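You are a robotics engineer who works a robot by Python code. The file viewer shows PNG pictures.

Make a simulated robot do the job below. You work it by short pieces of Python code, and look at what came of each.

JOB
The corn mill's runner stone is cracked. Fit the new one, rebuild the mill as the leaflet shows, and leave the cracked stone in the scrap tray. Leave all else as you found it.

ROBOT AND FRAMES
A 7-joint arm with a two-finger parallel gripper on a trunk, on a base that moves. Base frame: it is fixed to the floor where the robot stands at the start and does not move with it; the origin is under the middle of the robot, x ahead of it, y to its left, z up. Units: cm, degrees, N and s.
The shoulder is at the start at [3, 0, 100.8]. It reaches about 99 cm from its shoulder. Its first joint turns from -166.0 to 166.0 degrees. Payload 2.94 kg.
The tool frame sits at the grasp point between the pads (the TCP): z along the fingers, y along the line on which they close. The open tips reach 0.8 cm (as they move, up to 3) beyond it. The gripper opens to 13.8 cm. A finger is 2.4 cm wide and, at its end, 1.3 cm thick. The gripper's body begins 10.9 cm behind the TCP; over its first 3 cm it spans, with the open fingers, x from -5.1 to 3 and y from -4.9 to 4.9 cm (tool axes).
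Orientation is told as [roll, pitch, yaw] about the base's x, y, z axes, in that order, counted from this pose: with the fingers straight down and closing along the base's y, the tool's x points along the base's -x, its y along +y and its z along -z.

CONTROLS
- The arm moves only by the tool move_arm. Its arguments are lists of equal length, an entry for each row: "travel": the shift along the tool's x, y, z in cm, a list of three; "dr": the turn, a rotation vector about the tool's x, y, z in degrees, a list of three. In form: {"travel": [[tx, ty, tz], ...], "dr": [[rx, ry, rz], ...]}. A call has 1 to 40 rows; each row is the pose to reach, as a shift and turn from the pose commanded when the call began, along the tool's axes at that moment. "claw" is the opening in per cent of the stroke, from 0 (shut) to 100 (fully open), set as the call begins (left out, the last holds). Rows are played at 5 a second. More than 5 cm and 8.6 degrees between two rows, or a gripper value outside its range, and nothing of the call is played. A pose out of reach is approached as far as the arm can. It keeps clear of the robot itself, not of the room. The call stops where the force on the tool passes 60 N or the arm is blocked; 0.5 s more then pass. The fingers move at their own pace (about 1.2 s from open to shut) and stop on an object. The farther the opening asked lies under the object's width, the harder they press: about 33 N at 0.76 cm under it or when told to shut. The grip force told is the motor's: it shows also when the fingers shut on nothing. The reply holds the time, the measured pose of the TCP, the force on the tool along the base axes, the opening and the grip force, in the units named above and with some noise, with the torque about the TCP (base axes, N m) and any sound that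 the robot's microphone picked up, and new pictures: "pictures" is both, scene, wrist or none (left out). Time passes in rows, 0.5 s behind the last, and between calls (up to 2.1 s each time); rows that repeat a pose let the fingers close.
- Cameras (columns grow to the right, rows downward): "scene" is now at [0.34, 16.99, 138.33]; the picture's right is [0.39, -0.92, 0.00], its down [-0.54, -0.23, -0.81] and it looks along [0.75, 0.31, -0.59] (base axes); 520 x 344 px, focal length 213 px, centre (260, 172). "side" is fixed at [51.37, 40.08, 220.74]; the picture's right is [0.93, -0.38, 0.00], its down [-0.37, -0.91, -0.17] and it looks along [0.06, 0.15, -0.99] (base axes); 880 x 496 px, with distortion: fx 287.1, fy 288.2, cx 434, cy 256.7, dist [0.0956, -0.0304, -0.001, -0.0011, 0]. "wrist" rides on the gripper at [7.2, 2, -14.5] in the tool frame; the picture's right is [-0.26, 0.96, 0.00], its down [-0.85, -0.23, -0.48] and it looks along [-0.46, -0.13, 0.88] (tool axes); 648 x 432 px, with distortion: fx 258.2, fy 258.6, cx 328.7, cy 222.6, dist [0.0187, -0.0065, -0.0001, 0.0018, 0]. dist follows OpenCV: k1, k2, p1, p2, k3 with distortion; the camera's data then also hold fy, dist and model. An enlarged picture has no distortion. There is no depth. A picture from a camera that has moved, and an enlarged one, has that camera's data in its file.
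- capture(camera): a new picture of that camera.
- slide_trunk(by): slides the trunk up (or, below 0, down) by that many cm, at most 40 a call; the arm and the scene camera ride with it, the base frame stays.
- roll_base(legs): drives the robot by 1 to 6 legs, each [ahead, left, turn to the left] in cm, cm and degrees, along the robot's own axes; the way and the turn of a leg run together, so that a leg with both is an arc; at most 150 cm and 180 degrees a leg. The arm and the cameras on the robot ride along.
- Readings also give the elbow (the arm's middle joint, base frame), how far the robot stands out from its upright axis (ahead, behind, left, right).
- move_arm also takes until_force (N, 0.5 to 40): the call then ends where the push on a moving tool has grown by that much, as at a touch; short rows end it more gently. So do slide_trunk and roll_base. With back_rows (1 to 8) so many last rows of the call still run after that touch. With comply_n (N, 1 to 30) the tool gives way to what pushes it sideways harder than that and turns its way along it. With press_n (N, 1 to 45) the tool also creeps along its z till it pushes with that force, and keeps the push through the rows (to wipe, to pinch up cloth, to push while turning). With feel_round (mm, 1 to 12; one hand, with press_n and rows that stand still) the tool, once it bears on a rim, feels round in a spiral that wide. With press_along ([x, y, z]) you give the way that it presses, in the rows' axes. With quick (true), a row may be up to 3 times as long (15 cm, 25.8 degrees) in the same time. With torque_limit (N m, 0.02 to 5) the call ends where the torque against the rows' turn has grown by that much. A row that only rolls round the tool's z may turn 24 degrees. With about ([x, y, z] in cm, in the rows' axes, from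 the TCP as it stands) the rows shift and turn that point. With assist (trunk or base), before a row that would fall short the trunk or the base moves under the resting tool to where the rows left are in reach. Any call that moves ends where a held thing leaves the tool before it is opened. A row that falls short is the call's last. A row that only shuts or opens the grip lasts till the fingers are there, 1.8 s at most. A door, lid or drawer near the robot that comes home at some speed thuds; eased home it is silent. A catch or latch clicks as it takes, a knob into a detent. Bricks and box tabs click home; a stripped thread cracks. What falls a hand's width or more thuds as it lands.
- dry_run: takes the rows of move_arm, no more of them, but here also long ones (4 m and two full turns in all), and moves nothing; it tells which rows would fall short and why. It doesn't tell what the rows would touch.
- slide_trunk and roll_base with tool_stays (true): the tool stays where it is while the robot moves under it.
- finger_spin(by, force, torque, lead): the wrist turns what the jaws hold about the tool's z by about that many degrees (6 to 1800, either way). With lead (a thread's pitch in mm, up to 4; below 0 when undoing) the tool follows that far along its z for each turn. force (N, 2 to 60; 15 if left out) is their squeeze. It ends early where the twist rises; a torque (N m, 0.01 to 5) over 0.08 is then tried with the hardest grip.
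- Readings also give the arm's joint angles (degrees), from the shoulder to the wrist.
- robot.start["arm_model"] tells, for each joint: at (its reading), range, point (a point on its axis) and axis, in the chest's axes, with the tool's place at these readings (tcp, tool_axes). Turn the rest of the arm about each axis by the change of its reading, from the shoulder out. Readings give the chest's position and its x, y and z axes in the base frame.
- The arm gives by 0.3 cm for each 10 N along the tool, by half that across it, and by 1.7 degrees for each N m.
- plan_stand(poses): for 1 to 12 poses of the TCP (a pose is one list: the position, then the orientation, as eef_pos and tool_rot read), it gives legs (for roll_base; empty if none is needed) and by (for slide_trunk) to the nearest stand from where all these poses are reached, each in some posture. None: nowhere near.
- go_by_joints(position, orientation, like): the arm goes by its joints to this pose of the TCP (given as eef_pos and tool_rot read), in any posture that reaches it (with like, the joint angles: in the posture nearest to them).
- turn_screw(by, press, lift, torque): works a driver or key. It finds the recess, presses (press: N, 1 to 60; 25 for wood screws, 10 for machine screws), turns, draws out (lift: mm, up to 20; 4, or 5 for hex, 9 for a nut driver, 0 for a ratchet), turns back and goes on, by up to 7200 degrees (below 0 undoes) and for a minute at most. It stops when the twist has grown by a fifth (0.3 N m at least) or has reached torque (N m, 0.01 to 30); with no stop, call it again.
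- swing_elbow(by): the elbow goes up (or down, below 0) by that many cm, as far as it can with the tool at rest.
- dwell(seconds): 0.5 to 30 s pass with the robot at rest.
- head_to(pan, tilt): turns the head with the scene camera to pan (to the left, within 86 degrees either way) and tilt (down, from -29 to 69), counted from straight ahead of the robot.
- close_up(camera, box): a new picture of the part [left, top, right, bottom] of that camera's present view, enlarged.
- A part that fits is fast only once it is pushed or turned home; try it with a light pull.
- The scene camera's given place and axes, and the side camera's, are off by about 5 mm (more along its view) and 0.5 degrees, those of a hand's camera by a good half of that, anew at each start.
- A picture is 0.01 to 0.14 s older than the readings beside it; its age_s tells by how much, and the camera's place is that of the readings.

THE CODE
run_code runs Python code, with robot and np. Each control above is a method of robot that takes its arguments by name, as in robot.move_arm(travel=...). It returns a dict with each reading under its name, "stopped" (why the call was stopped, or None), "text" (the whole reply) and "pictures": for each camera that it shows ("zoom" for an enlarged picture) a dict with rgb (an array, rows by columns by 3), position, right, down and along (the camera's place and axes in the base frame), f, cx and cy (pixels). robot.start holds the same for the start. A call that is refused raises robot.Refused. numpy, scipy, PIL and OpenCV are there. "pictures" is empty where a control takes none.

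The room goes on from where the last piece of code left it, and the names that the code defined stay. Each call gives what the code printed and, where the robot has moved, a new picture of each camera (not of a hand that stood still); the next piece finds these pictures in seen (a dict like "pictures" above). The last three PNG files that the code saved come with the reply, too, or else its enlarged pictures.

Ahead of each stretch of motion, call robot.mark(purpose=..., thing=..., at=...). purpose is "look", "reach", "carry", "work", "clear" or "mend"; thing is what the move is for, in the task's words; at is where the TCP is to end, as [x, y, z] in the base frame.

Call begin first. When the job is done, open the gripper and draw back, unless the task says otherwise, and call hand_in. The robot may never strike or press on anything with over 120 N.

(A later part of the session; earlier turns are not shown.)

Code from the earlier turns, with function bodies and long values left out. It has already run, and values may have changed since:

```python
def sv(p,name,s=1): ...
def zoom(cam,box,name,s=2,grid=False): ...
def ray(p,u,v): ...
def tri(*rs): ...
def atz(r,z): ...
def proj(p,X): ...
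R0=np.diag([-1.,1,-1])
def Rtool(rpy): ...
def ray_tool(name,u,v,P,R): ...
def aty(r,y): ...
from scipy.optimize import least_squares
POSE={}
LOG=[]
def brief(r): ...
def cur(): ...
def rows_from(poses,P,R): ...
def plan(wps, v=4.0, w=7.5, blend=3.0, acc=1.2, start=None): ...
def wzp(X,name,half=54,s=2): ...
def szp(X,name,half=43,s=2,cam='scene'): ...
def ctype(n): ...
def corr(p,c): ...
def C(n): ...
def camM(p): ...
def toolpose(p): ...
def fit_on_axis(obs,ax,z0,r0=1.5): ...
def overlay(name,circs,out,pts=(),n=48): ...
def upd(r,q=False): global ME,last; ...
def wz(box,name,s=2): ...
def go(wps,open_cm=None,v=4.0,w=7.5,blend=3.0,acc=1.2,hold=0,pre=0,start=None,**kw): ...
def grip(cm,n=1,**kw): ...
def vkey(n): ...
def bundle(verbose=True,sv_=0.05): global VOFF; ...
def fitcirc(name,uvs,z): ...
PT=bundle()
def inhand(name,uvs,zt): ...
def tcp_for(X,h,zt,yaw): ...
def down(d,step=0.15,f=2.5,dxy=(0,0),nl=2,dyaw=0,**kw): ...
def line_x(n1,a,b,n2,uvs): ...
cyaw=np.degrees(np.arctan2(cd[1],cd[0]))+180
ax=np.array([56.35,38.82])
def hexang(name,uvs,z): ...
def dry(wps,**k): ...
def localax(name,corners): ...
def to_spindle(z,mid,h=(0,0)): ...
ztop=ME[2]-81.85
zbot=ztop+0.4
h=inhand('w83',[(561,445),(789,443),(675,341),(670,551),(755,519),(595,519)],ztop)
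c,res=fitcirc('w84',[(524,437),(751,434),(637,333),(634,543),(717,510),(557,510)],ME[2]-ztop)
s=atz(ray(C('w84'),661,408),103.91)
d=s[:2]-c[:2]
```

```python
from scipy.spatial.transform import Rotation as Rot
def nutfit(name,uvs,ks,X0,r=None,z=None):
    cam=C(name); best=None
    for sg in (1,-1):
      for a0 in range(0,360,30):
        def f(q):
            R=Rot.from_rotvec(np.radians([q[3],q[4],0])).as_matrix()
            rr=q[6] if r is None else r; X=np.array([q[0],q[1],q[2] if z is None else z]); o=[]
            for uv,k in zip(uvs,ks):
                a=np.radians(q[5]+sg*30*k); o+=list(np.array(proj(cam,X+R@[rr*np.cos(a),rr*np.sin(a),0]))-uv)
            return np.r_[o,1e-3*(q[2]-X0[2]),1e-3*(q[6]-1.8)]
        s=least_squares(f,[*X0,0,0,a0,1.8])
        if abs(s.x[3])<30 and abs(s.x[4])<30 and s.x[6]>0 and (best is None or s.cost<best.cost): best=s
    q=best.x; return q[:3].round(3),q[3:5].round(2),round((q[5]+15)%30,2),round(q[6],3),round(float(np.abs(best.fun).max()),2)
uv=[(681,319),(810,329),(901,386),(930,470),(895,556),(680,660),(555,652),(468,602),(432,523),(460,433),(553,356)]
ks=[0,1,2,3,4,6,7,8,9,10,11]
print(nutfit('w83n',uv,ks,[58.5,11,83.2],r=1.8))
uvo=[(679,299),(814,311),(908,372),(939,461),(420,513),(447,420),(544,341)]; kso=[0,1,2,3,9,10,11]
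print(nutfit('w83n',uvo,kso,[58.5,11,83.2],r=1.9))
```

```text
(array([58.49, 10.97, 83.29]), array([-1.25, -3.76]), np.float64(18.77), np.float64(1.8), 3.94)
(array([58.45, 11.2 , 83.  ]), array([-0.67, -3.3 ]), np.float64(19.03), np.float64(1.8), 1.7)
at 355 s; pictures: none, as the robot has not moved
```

View /workdir/runs/start0/w21n.png

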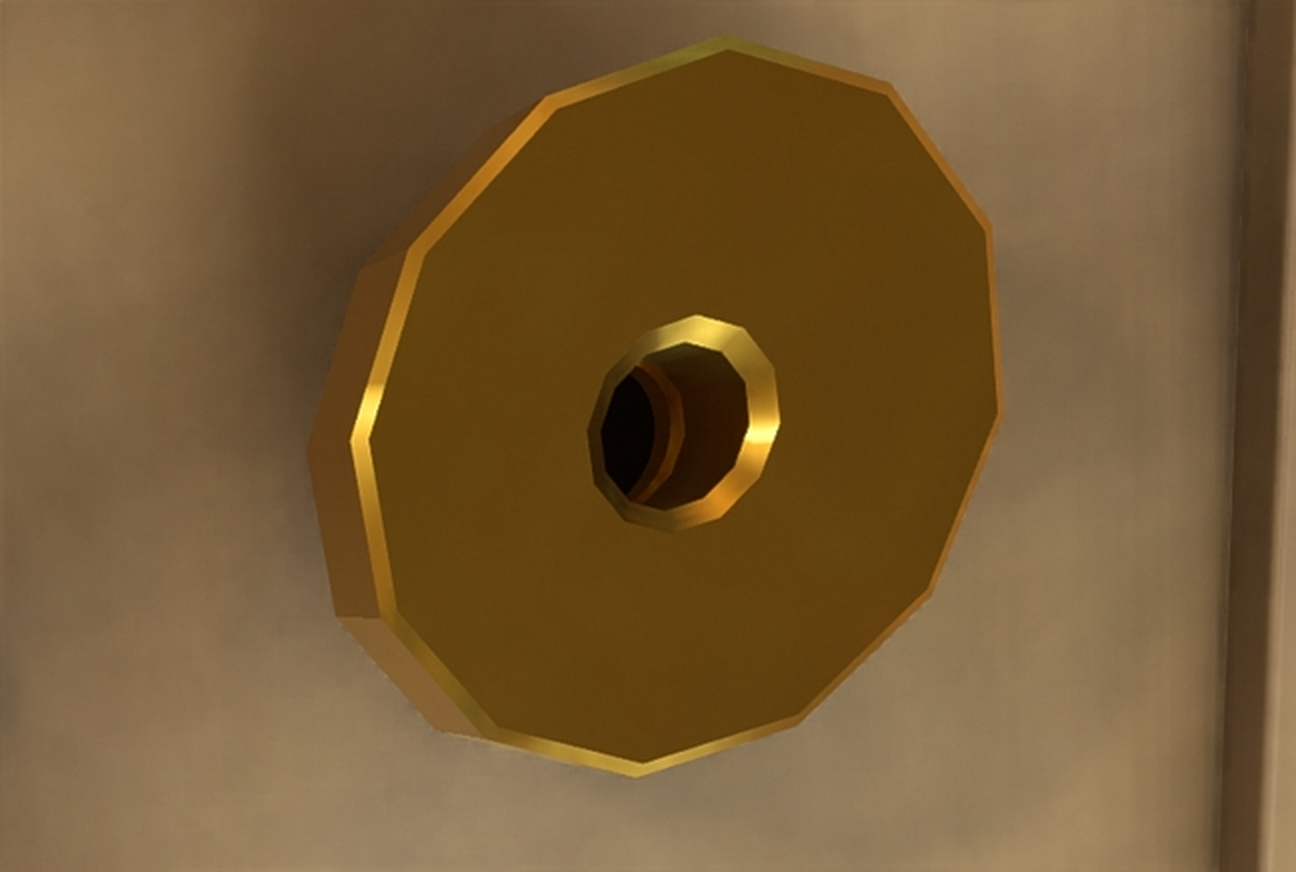

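View /workdir/runs/start0/w12.png

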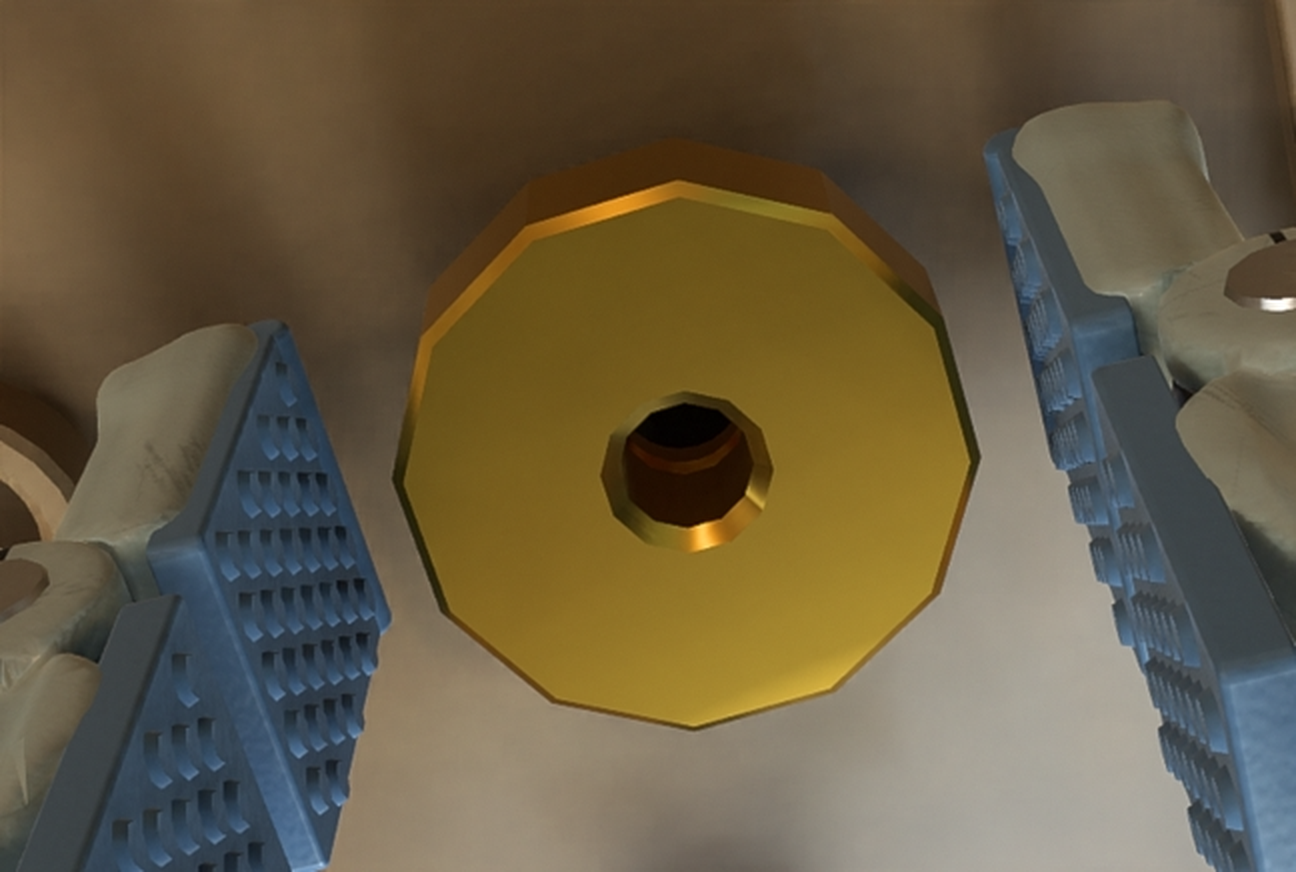

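```python
uv21=[(730,35),(891,81),(993,226),(1004,414),(932,598),(800,726),(638,778),(484,738),(380,617),(350,440),(408,250),(546,96)]
print(nutfit('w21n',uv21,range(12),[58.5,11,83.2],r=1.9))
uv12=[(679,180),(833,212),(943,317),(981,457),(941,595),(835,694),(693,731),(552,703),(440,613),(392,481),(421,338),(526,225)]
print(nutfit('w12',uv12,range(12),[58.5,11,83.2],r=1.9))
print({k:np.round(v,2) for k,v in PT.items()})
for L in LOG[:22]:
    print({k:(np.round(v,2).tolist() if isinstance(v,(list,np.ndarray)) and k in('me',) else v) for k,v in L.items() if k in ('t','time','me','stopped','gripper_width')})
```

```text
(array([58.38, 10.97, 83.11]), array([-0.56, -3.58]), np.float64(18.94), np.float64(1.8), 4.2)
(array([58.48, 11.04, 83.12]), array([-1.2 , -4.21]), np.float64(18.87), np.float64(1.8), 1.92)
{'cap': array([ 56.34,  38.82, 104.56]), 'red': array([ 58.89,  28.59, 104.55]), 'wt': array([54.85, 44.61, 99.93]), 'FL': array([46.7 , 44.66, 86.07]), 'FR': array([50.53, 29.17, 86.06]), 'BR': array([66.  , 32.99, 86.07]), 'BL': array([62.18, 48.48, 86.07]), 'stone': array([78.88,  0.91, 83.86]), 'r1': array([58.57, 11.04, 81.41]), 'r2': array([60.15,  5.79, 81.4 ]), 'r3': array([61.76,  0.5 , 81.74]), 'r4': array([63.44, -5.06, 81.73]), 'r5': array([ 65.11, -10.63,  81.74]), 'spin': array([ 56.36,  38.82, 103.91]), 'capset': array([64.33, 11.85, 82.23])}
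{'stopped': None, 't': 8.7, 'gripper_width': 3.55}
{'stopped': None, 't': 8.7, 'gripper_width': 3.55, 'me': [56.46, 38.87, 111.3, 0.08, 0.09, 16.83]}
{'stopped': None, 't': 10.2, 'gripper_width': 2.56, 'me': [56.21, 39.09, 105.98, 0.01, 0.04, 16.82]}
{'stopped': None, 't': 10.9, 'gripper_width': 2.06, 'me': [56.43, 39.0, 105.84, -0.02, 0.01, 17.31]}
{'stopped': None, 't': 11.7, 'gripper_width': 1.59, 'me': [56.44, 38.96, 105.83, -0.05, 0.02, 17.29]}
{'stopped': None, 't': 13.3, 'gripper_width': 1.59, 'me': [56.5, 38.92, 106.66, 0.08, 0.06, 17.36]}
{'stopped': None, 't': 17.1, 'gripper_width': 1.59, 'me': [64.26, 11.83, 84.27, -0.09, 0.01, 16.85]}
{'stopped': "stopped in row 6: the force on the tool changed by as much as was asked; the commanded pose now lies on the row's line, as far along as the tool got", 't': 18.9, 'gripper_width': 1.59, 'me': [64.36, 11.97, 83.63, -0.04, 0.04, 16.78]}
{'stopped': None, 't': 19.6, 'gripper_width': 3.16, 'me': [64.41, 11.82, 83.82, -0.04, -0.02, 16.81]}
{'stopped': None, 't': 23.6, 'gripper_width': 4.96, 'me': [56.48, 38.86, 103.82, -0.15, 0.02, 28.36]}
{'stopped': None, 't': 38.5, 'gripper_width': 5.47, 'me': [56.41, 38.76, 103.95, 0.08, -0.11, -151.4]}
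{'stopped': 'it has come off its thread and is still held', 't': 95.6, 'gripper_width': 3.66, 'me': [56.4, 38.86, 104.94, -0.06, 0.37, 172.32]}
{'stopped': None, 't': 101.3, 'gripper_width': 3.66, 'me': [58.44, 11.09, 84.81, -0.06, -0.0, 17.2]}
{'stopped': "stopped in row 5: the force on the tool changed by as much as was asked; the commanded pose now lies on the row's line, as far along as the tool got", 't': 102.7, 'gripper_width': 3.66, 'me': [58.51, 10.97, 84.68, -0.06, -0.1, 17.19]}
{'stopped': None, 't': 103.2, 'gripper_width': 4.77, 'me': [58.5, 10.97, 84.68, -0.06, -0.09, 17.19]}
{'stopped': None, 't': 107.2, 'gripper_width': 4.37, 'me': [56.59, 38.92, 102.83, 0.24, 0.08, 17.14]}
{'stopped': None, 't': 107.8, 'gripper_width': 3.7, 'me': [56.26, 38.89, 103.02, -0.09, 0.13, 16.6]}
{'stopped': None, 't': 108.5, 'gripper_width': 2.99, 'me': [56.26, 38.88, 103.02, -0.09, 0.14, 16.59]}
{'stopped': None, 't': 113.0, 'gripper_width': 2.99, 'me': [61.65, 0.34, 85.1, -0.1, 0.03, 17.01]}
{'stopped': "stopped in row 8: the force on the tool changed by as much as was asked; the commanded pose now lies on the row's line, as far along as the tool got", 't': 115.2, 'gripper_width': 2.99, 'me': [61.66, 0.48, 84.22, -0.17, 0.08, 17.1]}
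{'stopped': None, 't': 115.8, 'gripper_width': 3.96, 'me': [61.66, 0.48, 84.22, -0.17, 0.08, 17.1]}
{'stopped': None, 't': 120.3, 'gripper_width': 3.96, 'me': [56.27, 38.49, 102.38, 0.22, -0.13, 17.21]}
at 355 s; pictures: none, as the robot has not moved
```

```python
robot.mark(purpose='clear',thing='upper washer',at=[float(ME[0]),float(ME[1]),111])
r=grip(5.3)
NXY=np.array([58.5,11.0]); nyaw=78.9
robot.mark(purpose='reach',thing='nut',at=[*NXY.tolist(),84.6])
r=go([[*ME[:2],111,cyaw],[58.2,16,110.5,88],[*NXY,97,nyaw],[*NXY,86.5,nyaw]],blend=[2.2,5,5],hold=1)
p=wzp([*NXY,83],'w86'); p=szp([*ax,101],'s86')
```

```text
t 356.1 pos [56.24, 38.99, 103.01] rot [-0.3, 0.3, 104.0] F [0.2, 1.0, -0.3] T [-0.05, -0.01, -0.01] w 5.28 gf 0.1 stop None
   > mean force: [-0.18, 0.14, 0.05]
   > joints allow a turn about the tool's z of: [260.0, -100.0]
   me [ 56.17  38.93 102.96  -0.23   0.19 104.12]
t 359.9 pos [58.42, 10.82, 86.5] rot [0.0, 0.0, 78.6] F [0.2, 0.0, 0.1] T [0.0, -0.01, 0.02] w 5.28 gf 0.1 stop None
   > joints allow a turn about the tool's z of: [320.0, -130.0]
   me [58.47 10.75 86.52  0.04 -0.02 78.67]
at 360 s; pictures: scene, wrist, side, w86.png, s86.png
```

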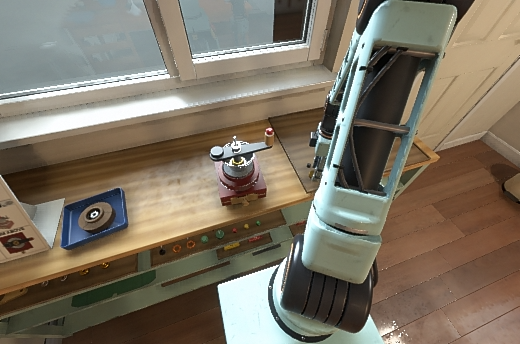

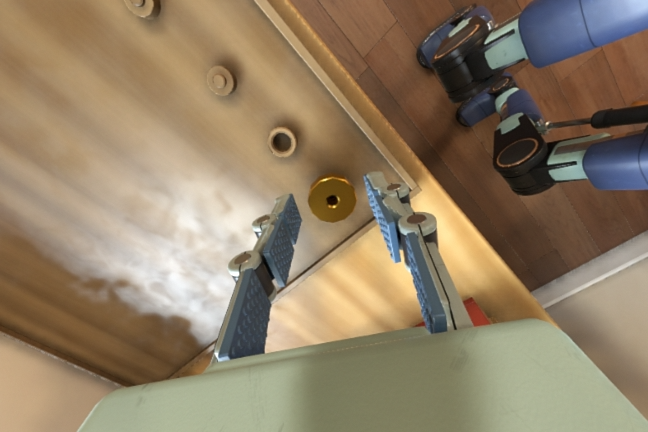

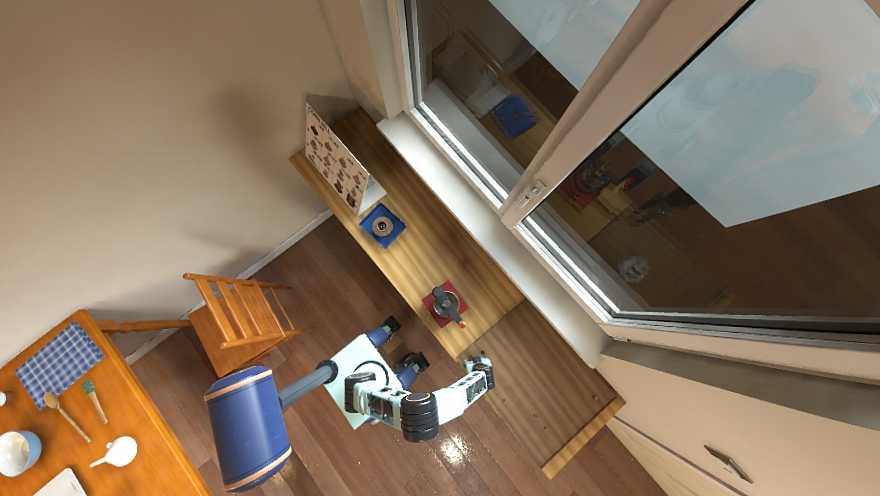

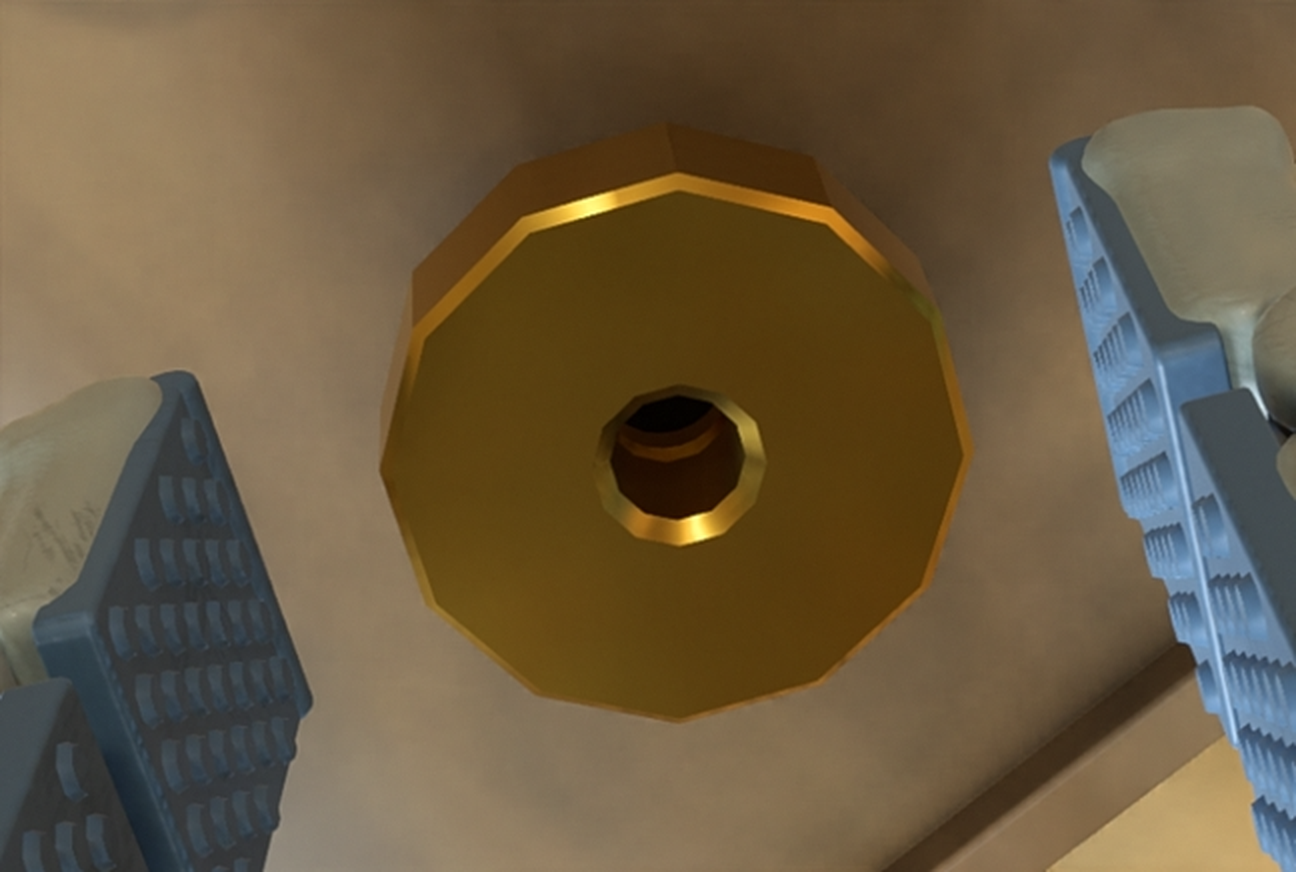

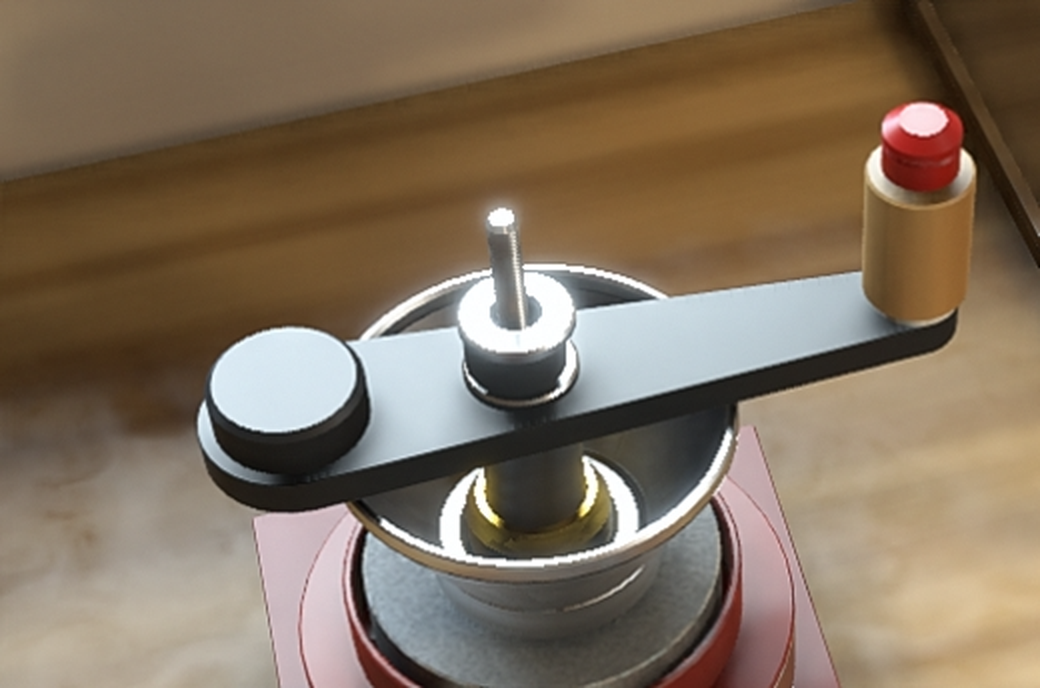

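```python
uv86=[(677,172),(832,208),(941,314),(974,453),(929,588),(821,685),(680,723),(538,695),(426,604),(380,469),(413,326),(522,215)]
q=nutfit('w86',uv86,range(12),[58.5,11,83.2],r=1.9); print(q)
t=q[0][:2]+np.array([0.05,-0.01])
if np.linalg.norm(t-ME[:2])<0.6:
    t=ME[:2]+(t-ME[:2])*0.7
    r=go([[t[0],t[1],84.65,nyaw]],hold=1)
    r=grip(3.05,n=2)
    p=wzp([*t,83],'w87')
```

```text
(array([58.56, 11.14, 83.11]), array([-0.2 , -2.86]), np.float64(19.11), np.float64(1.8), 2.13)
t 360.8 pos [58.56, 11.35, 84.52] rot [0.1, 0.0, 79.1] F [-0.6, 0.2, -0.1] T [-0.01, 0.03, -0.02] w 5.28 gf 0.0 stop None
   > joints allow a turn about the tool's z of: [320.0, -130.0]
   me [58.46 11.32 84.5   0.12 -0.03 79.19]
t 362.2 pos [58.61, 11.34, 84.54] rot [0.0, 0.0, 79.1] F [0.8, 1.0, -0.1] T [0.0, 0.01, 0.01] w 3.68 gf 20.1 stop None
   > mean force: [0.37, 0.0, -0.04]
   > joints allow a turn about the tool's z of: [320.0, -130.0]
   me [58.51 11.31 84.52  0.1  -0.03 79.19]
at 362 s; pictures: scene, wrist, side, w87.png
```

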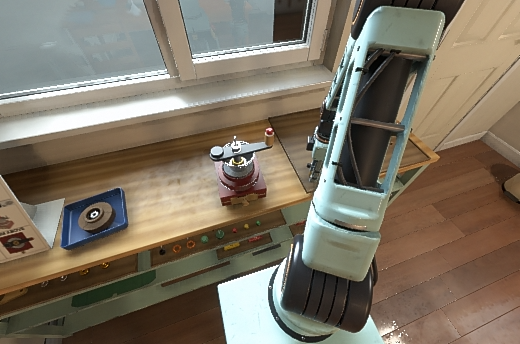

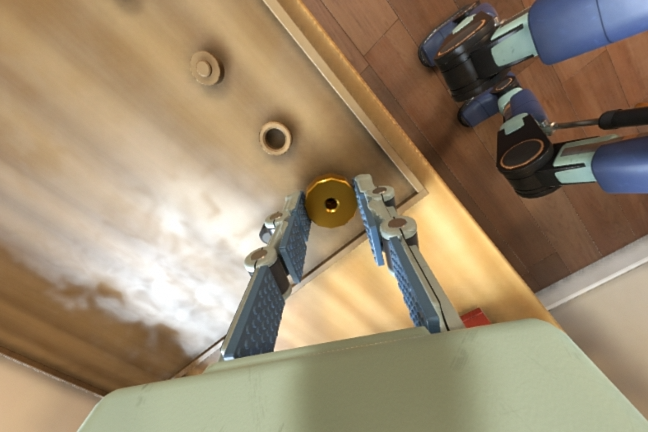

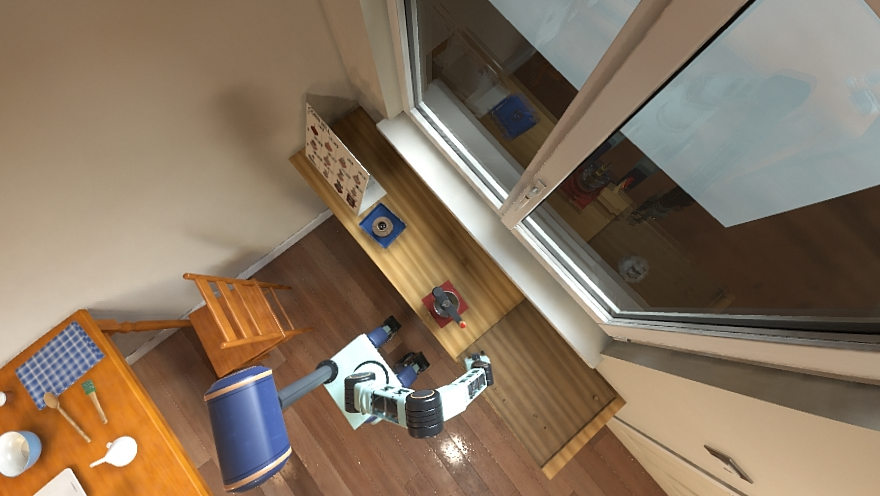

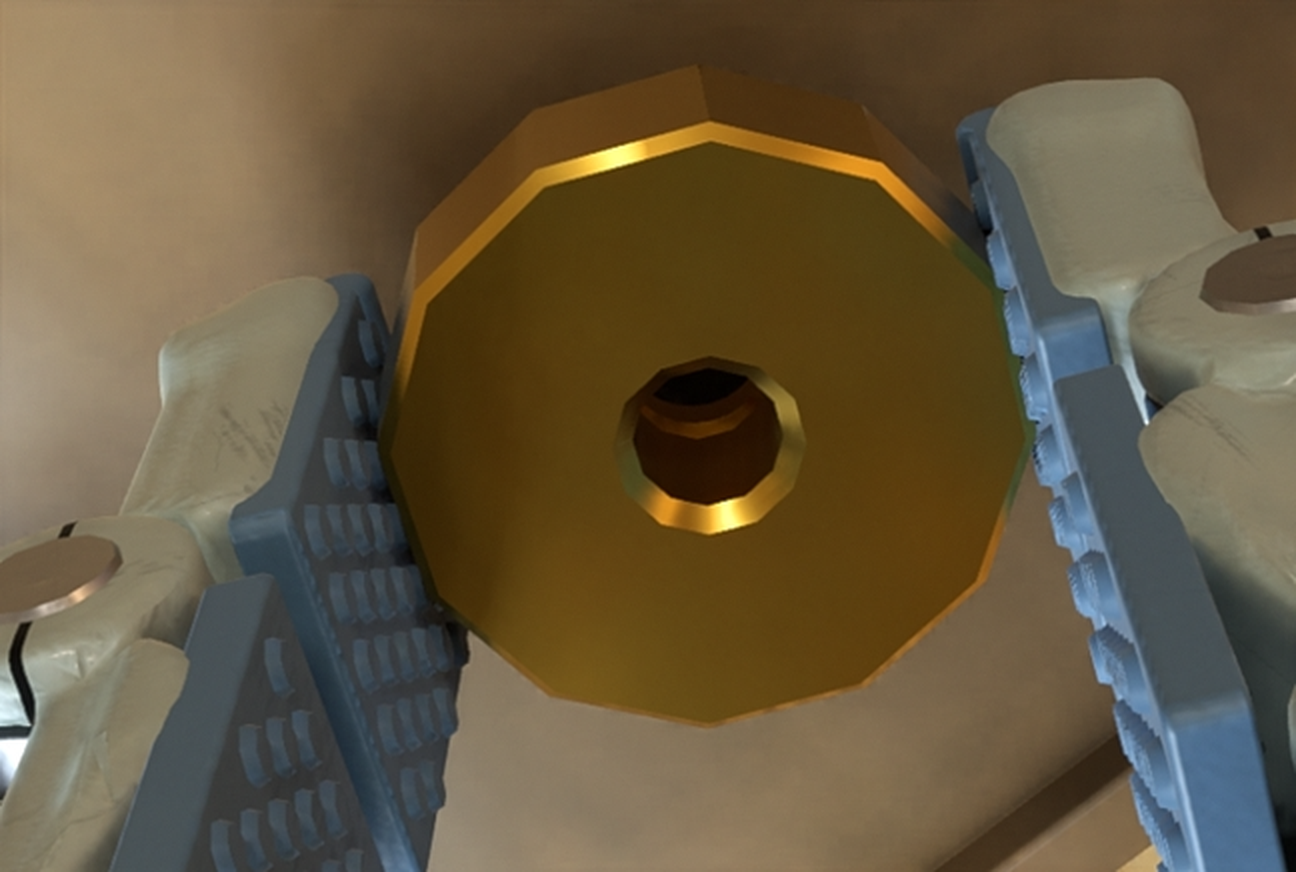

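```python
def nutfit2(name,top,bot,X0,tool=True):
    cam=C(name); P,rp,_=POSE[name]; Rt=Rtool(rp); best=None
    for sg in (1,-1):
      for a0 in range(0,360,60):
        def f(q):
            R=Rot.from_rotvec(np.radians([q[3],q[4],0])).as_matrix(); X=q[:3]; o=[]
            for D,dz in ((top,0),(bot,-q[6])):
                for k,uv in D.items():
                    a=np.radians(q[5]+sg*30*k); o+=list(np.array(proj(cam,X+R@[1.9*np.cos(a),1.9*np.sin(a),dz]))-uv)
            return np.r_[o,NW*(q[6]-NH)]
        s=least_squares(f,[*X0,0,0,a0,1.0])
        if abs(s.x[3])<30 and abs(s.x[4])<30 and (best is None or s.cost<best.cost): best=s
    q=best.x; n=Rot.from_rotvec(np.radians([q[3],q[4],0])).as_matrix()[:,2]
    print(name,'X',q[:3].round(3),'rv',q[3:5].round(2),'ang',round((q[5]+15)%30,2),'H',round(q[6],3),'res',round(float(np.abs(best.fun).max()),2),'| tool X',(Rt.T@(q[:3]-P)).round(3),'n(deg)',np.degrees(Rt.T@n)[:2].round(2))
    return Rt.T@(q[:3]-P),Rt.T@n
NW,NH=0.01,1.0
top87=dict(enumerate([(708,121),(881,162),(1001,279),(1037,434),(986,583),(867,686),(708,728),(550,696),(428,599),(379,450),(414,290),(535,169)]))
bot87={0:(698,66),1:(862,105),10:(416,228),11:(533,110)}
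nutfit2('w87',top87,bot87,[58.5,11,83.1])
nutfit2('w86',dict(enumerate(uv86)),{0:(667,123),1:(815,157),10:(413,271),11:(518,164)},[58.5,11,83.1])
nutfit2('w12',dict(enumerate(uv12)),{0:(677,138),1:(824,170),2:(929,272),10:(430,291),11:(529,181)},[58.5,11,83.1])
nutfit2('w83n',dict(zip(kso,uvo)),{0:(652,191),1:(781,203),2:(873,262),10:(430,311),11:(521,232)},[58.5,11,83.1])
nutfit2('w21n',dict(enumerate(uv21)),{7:(436,731),8:(336,616),9:(307,449),10:(360,270)},[58.5,11,83.1]);
```

```text
w87 X [58.43 11.12 83.06] rv [-0.69 -2.96] ang 19.24 H 1.023 res 2.83 | tool X [0.2  0.04 1.46] n(deg) [-0.15  3.13]
w86 X [58.55 11.13 83.14] rv [-0.54 -3.06] ang 19.06 H 1.028 res 2.65 | tool X [-0.39 -0.01  3.38] n(deg) [0.04 3.14]
w12 X [58.46 11.04 83.15] rv [-0.69 -3.83] ang 18.94 H 0.972 res 2.18 | tool X [0.02 0.07 1.53] n(deg) [3.36 1.73]
w83n X [58.45 11.17 83.03] rv [-0.74 -3.4 ] ang 19.07 H 1.031 res 1.72 | tool X [-10.9    0.53   1.09] n(deg) [-1.69  3.16]
w21n X [58.38 10.97 83.12] rv [-0.65 -3.64] ang 18.93 H 1.044 res 4.27 | tool X [5.79 7.26 1.15] n(deg) [3.32 1.78]
at 362 s; pictures: none, as the robot has not moved
```

View /workdir/runs/start0/w11.png

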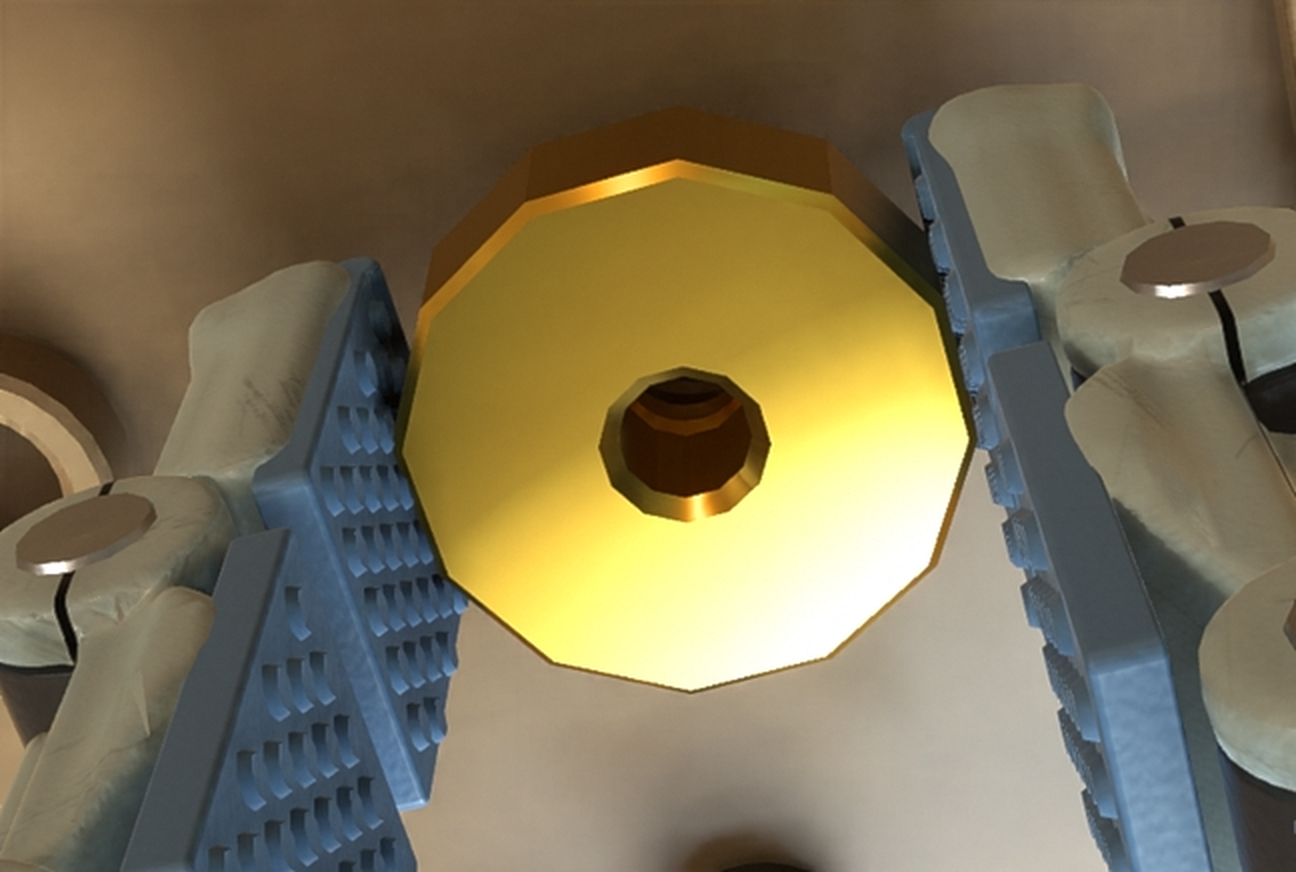

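```python
top11=dict(enumerate([(677,159),(831,193),(940,296),(976,438),(936,566),(831,659),(691,694),(551,666),(440,578),(396,451),(422,311),(525,201)]))
nutfit2('w11',top11,{0:(679,106),1:(827,141),10:(435,250),11:(533,148)},[58.5,11,83.1])
for L in LOG[9:12]: print(L.get('text','')[:1500]); print()
```

```text
w11 X [58.56 11.1  83.15] rv [ 0.64 -1.17] ang 18.8 H 1.079 res 3.89 | tool X [-0.11 -0.02  1.66] n(deg) [ 1.3  -0.33]
t: 23.6
eef_pos: [56.42, 38.99, 103.82]
tool_rot: [-0.1, 0.1, 28.4]
wrist_force: [1.3, 0.0, -0.4]
wrist_torque: [0.01, 0.05, -0.02]
gripper_width: 4.96
gripper_force: 0.1
joint angles: [1.9, 13.3, 8.3, 109.6, -2.4, 57.4, -4.2]
elbow: [27.76, 26.19, 146.92]
joints allow a turn about the tool's z of: [180.0, -220.0]
trunk travel left (down, up): [-34.8, 10.6]
robot x, y, heading: [13.83, 22.13, 16.8]
stands out: [50.9, 28.3, 28.3, 28.3]
chest position: [13.92, 22.01, 112.74]
chest axes: [[0.9574, 0.2887, -0.0001], [-0.2887, 0.9574, 0.0], [0.0001, 0.0, 1.0]]
head pan, tilt: [-17.9, 52.0]

t: 38.5
eef_pos: [56.33, 38.85, 103.99]
tool_rot: [0.0, 0.0, -151.4]
wrist_force: [-0.3, -0.7, -1.4]
mean force: [-0.26, 0.15, -1.16]
wrist_torque: [-0.02, 0.02, -0.01]
gripper_width: 5.47
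gripper_force: 0.1
joint angles: [49.1, 26.1, 67.8, 109.6, -27.3, 62.9, -162.0]
elbow: [32.79, 16.45, 144.51]
trunk travel left (down, up): [-34.8, 10.6]
robot x, y, heading: [13.83, 22.13, 16.8]
stands out: [55.4, 28.3, 28.3, 28.3]
chest position: [13.91, 22.01, 112.77]
chest axes: [[0.9574, 0.2887, 0.0], [-0.2887, 0.9574, 0.0], [0.0, 0.0, 1.0]]
head pan, tilt: [-17.9, 52.0]
fingers rolled: -360.0
strokes: 3

t: 95.6
eef_pos: [56.37, 38.93, 105.0]
tool_rot: [-0.1, 0.3, 172.4]
wrist_force: [-0.3, 1.2, -1.3]
wrist_torque: [-0.04, 0.02, 0.01]
gripper_width: 3.66
gripper_force: 32.8
joint angles: [17.2, 13.0, 25.5, 109.2, -6.6, 58.9, -144.4]
elbow: [27.82, 24.32, 146.93]
trunk travel left (down, up): [-34.8, 10.6]
robot x, y, heading: [13.83, 22.13, 16.8]
stands out: [53.5, 28.3, 28.3, 28.3]
chest position: [13.92, 22.01, 112.76]
chest axes: [[0.9574, 0.2887, -0.0001], [-0.2887, 0.9574, 0.0], [0.0001, 0.0, 1.0]]
head pan, tilt: [-17.9, 52.0]
fingers rolled: -1405.0
strokes: 9
stopped: it has come off its thread and is still held
at 362 s; pictures: none, as the robot has not moved
```

```python
def tilted(nd,yaw):
    n=np.r_[np.radians(nd),-1.0]; n/=np.linalg.norm(n); R=Rtool([0,0,yaw]); w=R@n
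    v=np.cross(w,[0,0,1.]); R2=Rot.from_rotvec(v/np.linalg.norm(v)*np.arcsin(np.linalg.norm(v))).as_matrix()@R
    return R2,Rot.from_matrix(R2@R0).as_euler('xyz',degrees=True),n
R2,rpy,n=tilted([-0.6,3.4],cyaw)
Xtop=np.array([0.2,0.04,1.46]); Xb=Xtop-n*1.62
P=np.array([*ax,103.91+0.6])-R2@Xb; print(rpy,P,Xb)
robot.mark(purpose='carry',thing='nut',at=[float(P[0]),float(P[1]),104.4])
r=go([[*ME[:2],98,ME[5]],[58.3,16,112,*(rpy[:2]*0.5),95],[*P[:2],112,*rpy],[*P,*rpy]],blend=[5,5,2],acc=0.8,hold=2)
p=wzp([*ax,104.0],'w88'); p=szp([*ax,103],'s88')
```

```text
[  3.4   -0.6  104.15] [ 56.43  39.03 107.59] [ 0.22 -0.06  3.08]
t 366.5 pos [56.75, 39.11, 107.59] rot [3.1, -0.5, 104.0] F [1.2, 0.5, -1.7] T [-0.03, 0.01, 0.0] w 3.68 gf 19.3 stop None
   > mean force: [0.23, 0.11, -0.99]
   > joints allow a turn about the tool's z of: [260.0, -100.0]
   me [ 56.73  39.01 107.48   3.23  -0.57 104.  ]
at 367 s; pictures: scene, wrist, side, w88.png, s88.png
```

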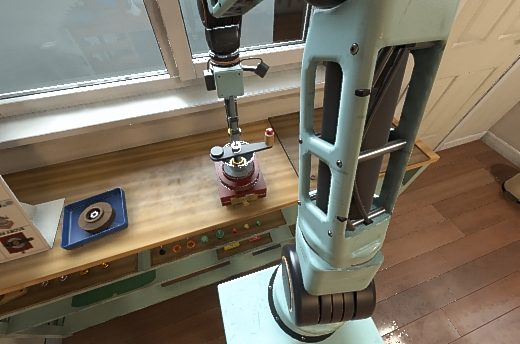

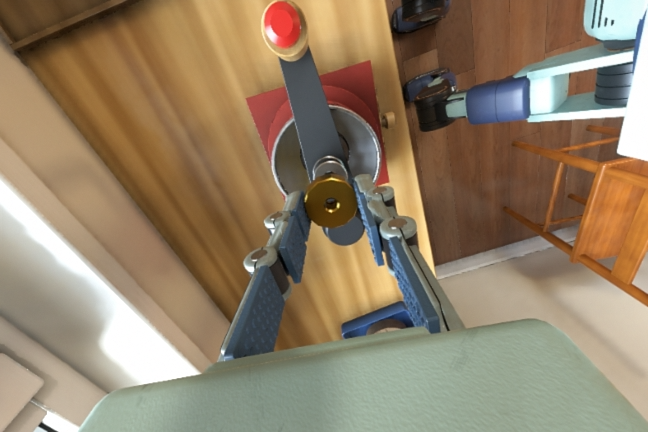

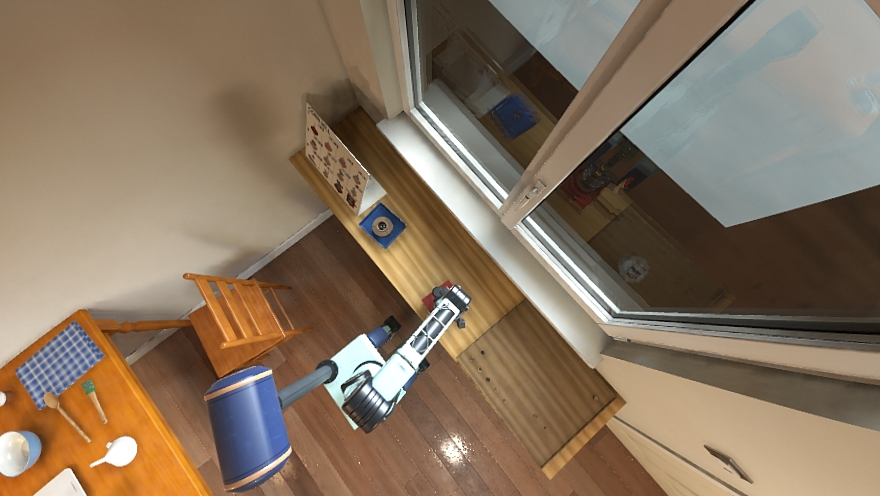

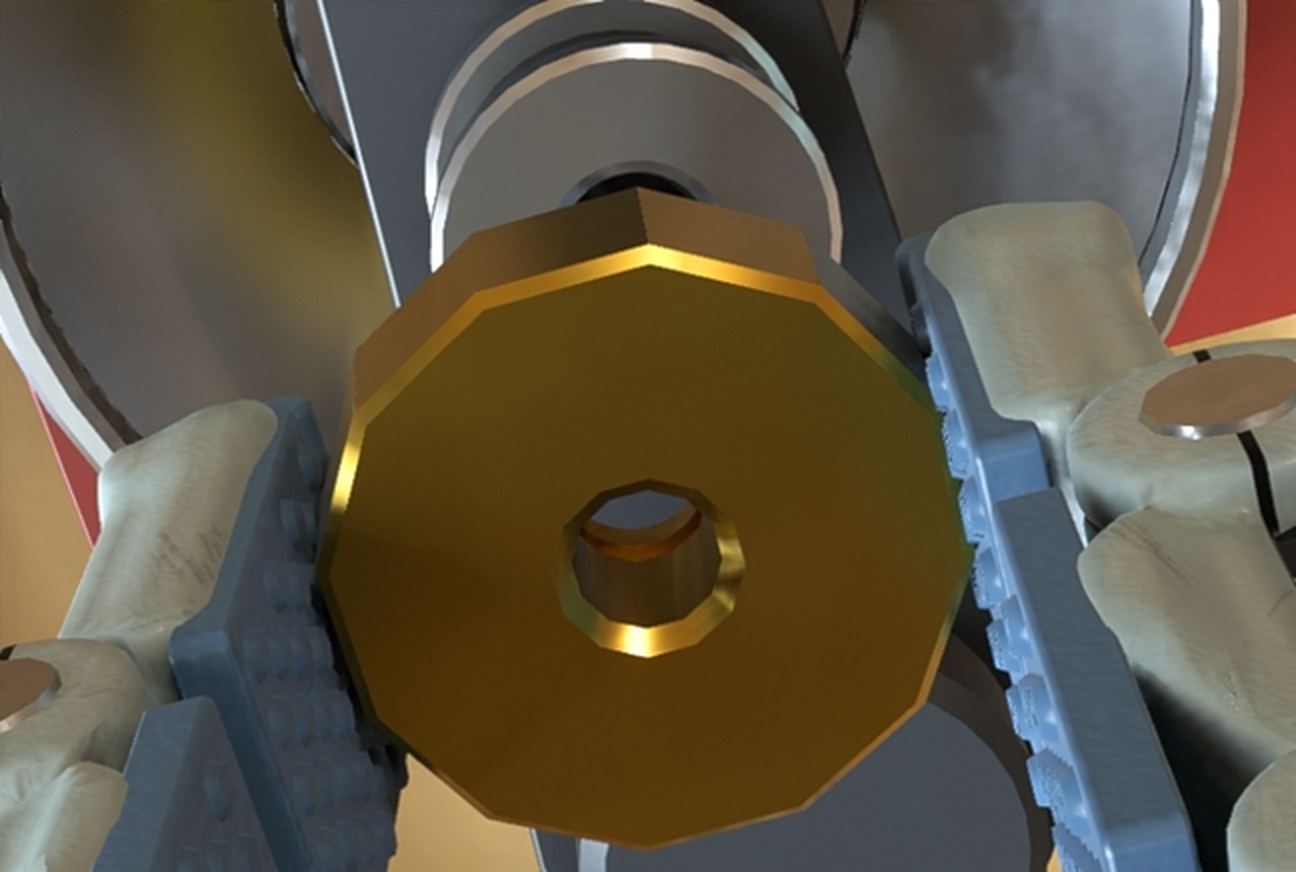

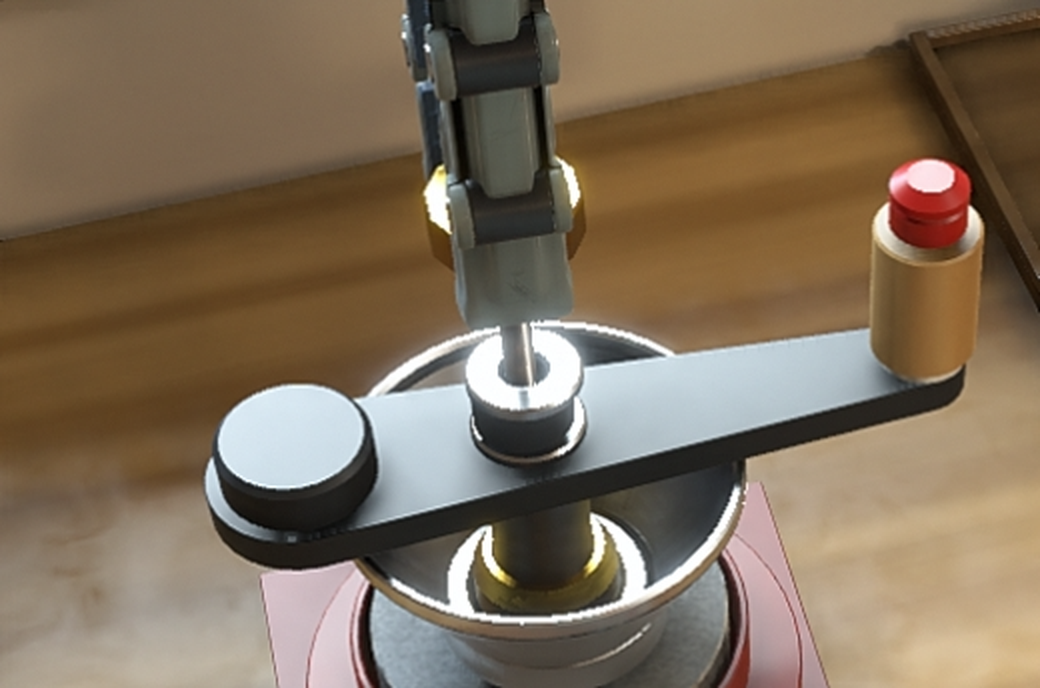

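```python
top88=dict(enumerate([(647,244),(820,285),(940,402),(975,557),(924,706),(806,809),(647,851),(489,819),(367,722),(318,573),(353,413),(474,292)]))
Xt,nt=nutfit2('w88',top88,{0:(637,188),1:(801,228),10:(355,351),11:(472,233)},[*ax,106])
w85c=fitcirc('w85',[(705,145),(467,365),(940,355),(540,205),(870,207)],100.75); print(w85c)
w85h=fitcirc('w85',[(590,368),(817,365),(703,264),(622,295),(783,294)],100.75); print(w85h)
s85=atz(ray(C('w85'),700,632),103.91); print(s85)
w88c=fitcirc('w88',[(637,58),(443,240),(830,235),(500,108),(775,108)],100.75); print(w88c)
sp=w88c[0][:2]+s85[:2]-w85c[0][:2]
R=Rtool(ME[3:]); B=ME[:3]+R@(Xt-n*1.62); print('spindle',sp,'bore bottom',B,'d',sp-B[:2])
p=wzp([*ax,97.0],'w88b',half=120)
```

```text
w88 X [ 56.66  38.81 106.  ] rv [0.43 0.16] ang 14.03 H 1.03 res 2.89 | tool X [0.2  0.03 1.47] n(deg) [-0.12  3.18]
(array([56.21, 38.78,  1.41]), 0.002)
(array([56.21, 38.78,  0.68]), 0.002)
[ 56.24  38.84 103.91]
(array([56.4, 38.7,  1.4]), 0.019)
spindle [56.43 38.75] bore bottom [ 56.67  38.81 104.39] d [-0.24 -0.05]
at 367 s; pictures: w88b.png
```

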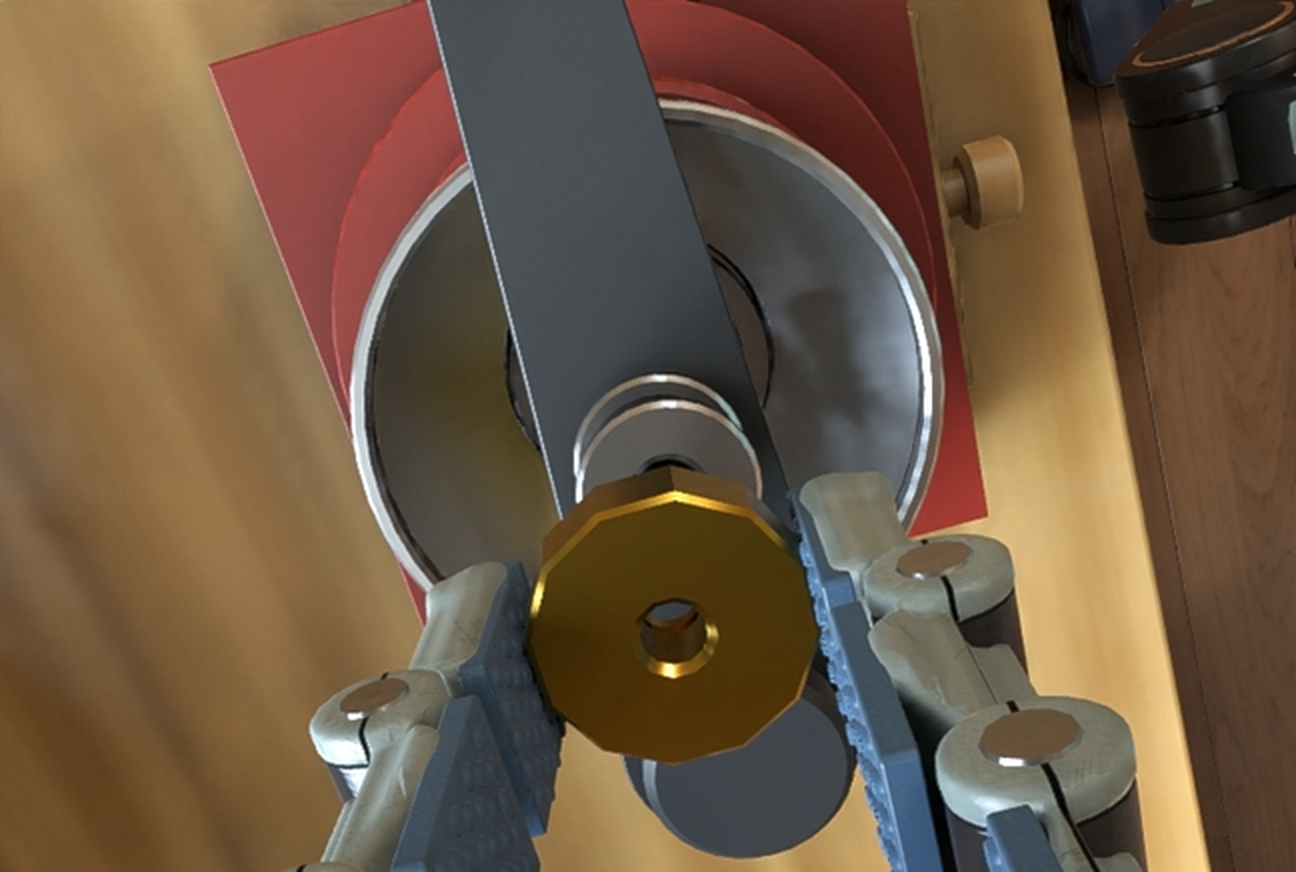

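```python
r=down(3.5,step=0.18,f=4.5,dxy=(-0.17,-0.03),nl=1)
p=wzp([*ax,ME[2]-2],'w89'); p=szp([*ax,103],'s89')
```

```text
t 370.7 pos [56.51, 39.09, 104.34] rot [3.0, -0.5, 104.0] F [1.6, 2.6, 0.8] T [0.04, -0.05, -0.02] w 3.68 gf 19.9 stop None
   > joints allow a turn about the tool's z of: [260.0, -100.0]
   me [ 56.46  38.98 104.3    3.17  -0.47 104.14]
at 371 s; pictures: scene, wrist, side, w89.png, s89.png
```

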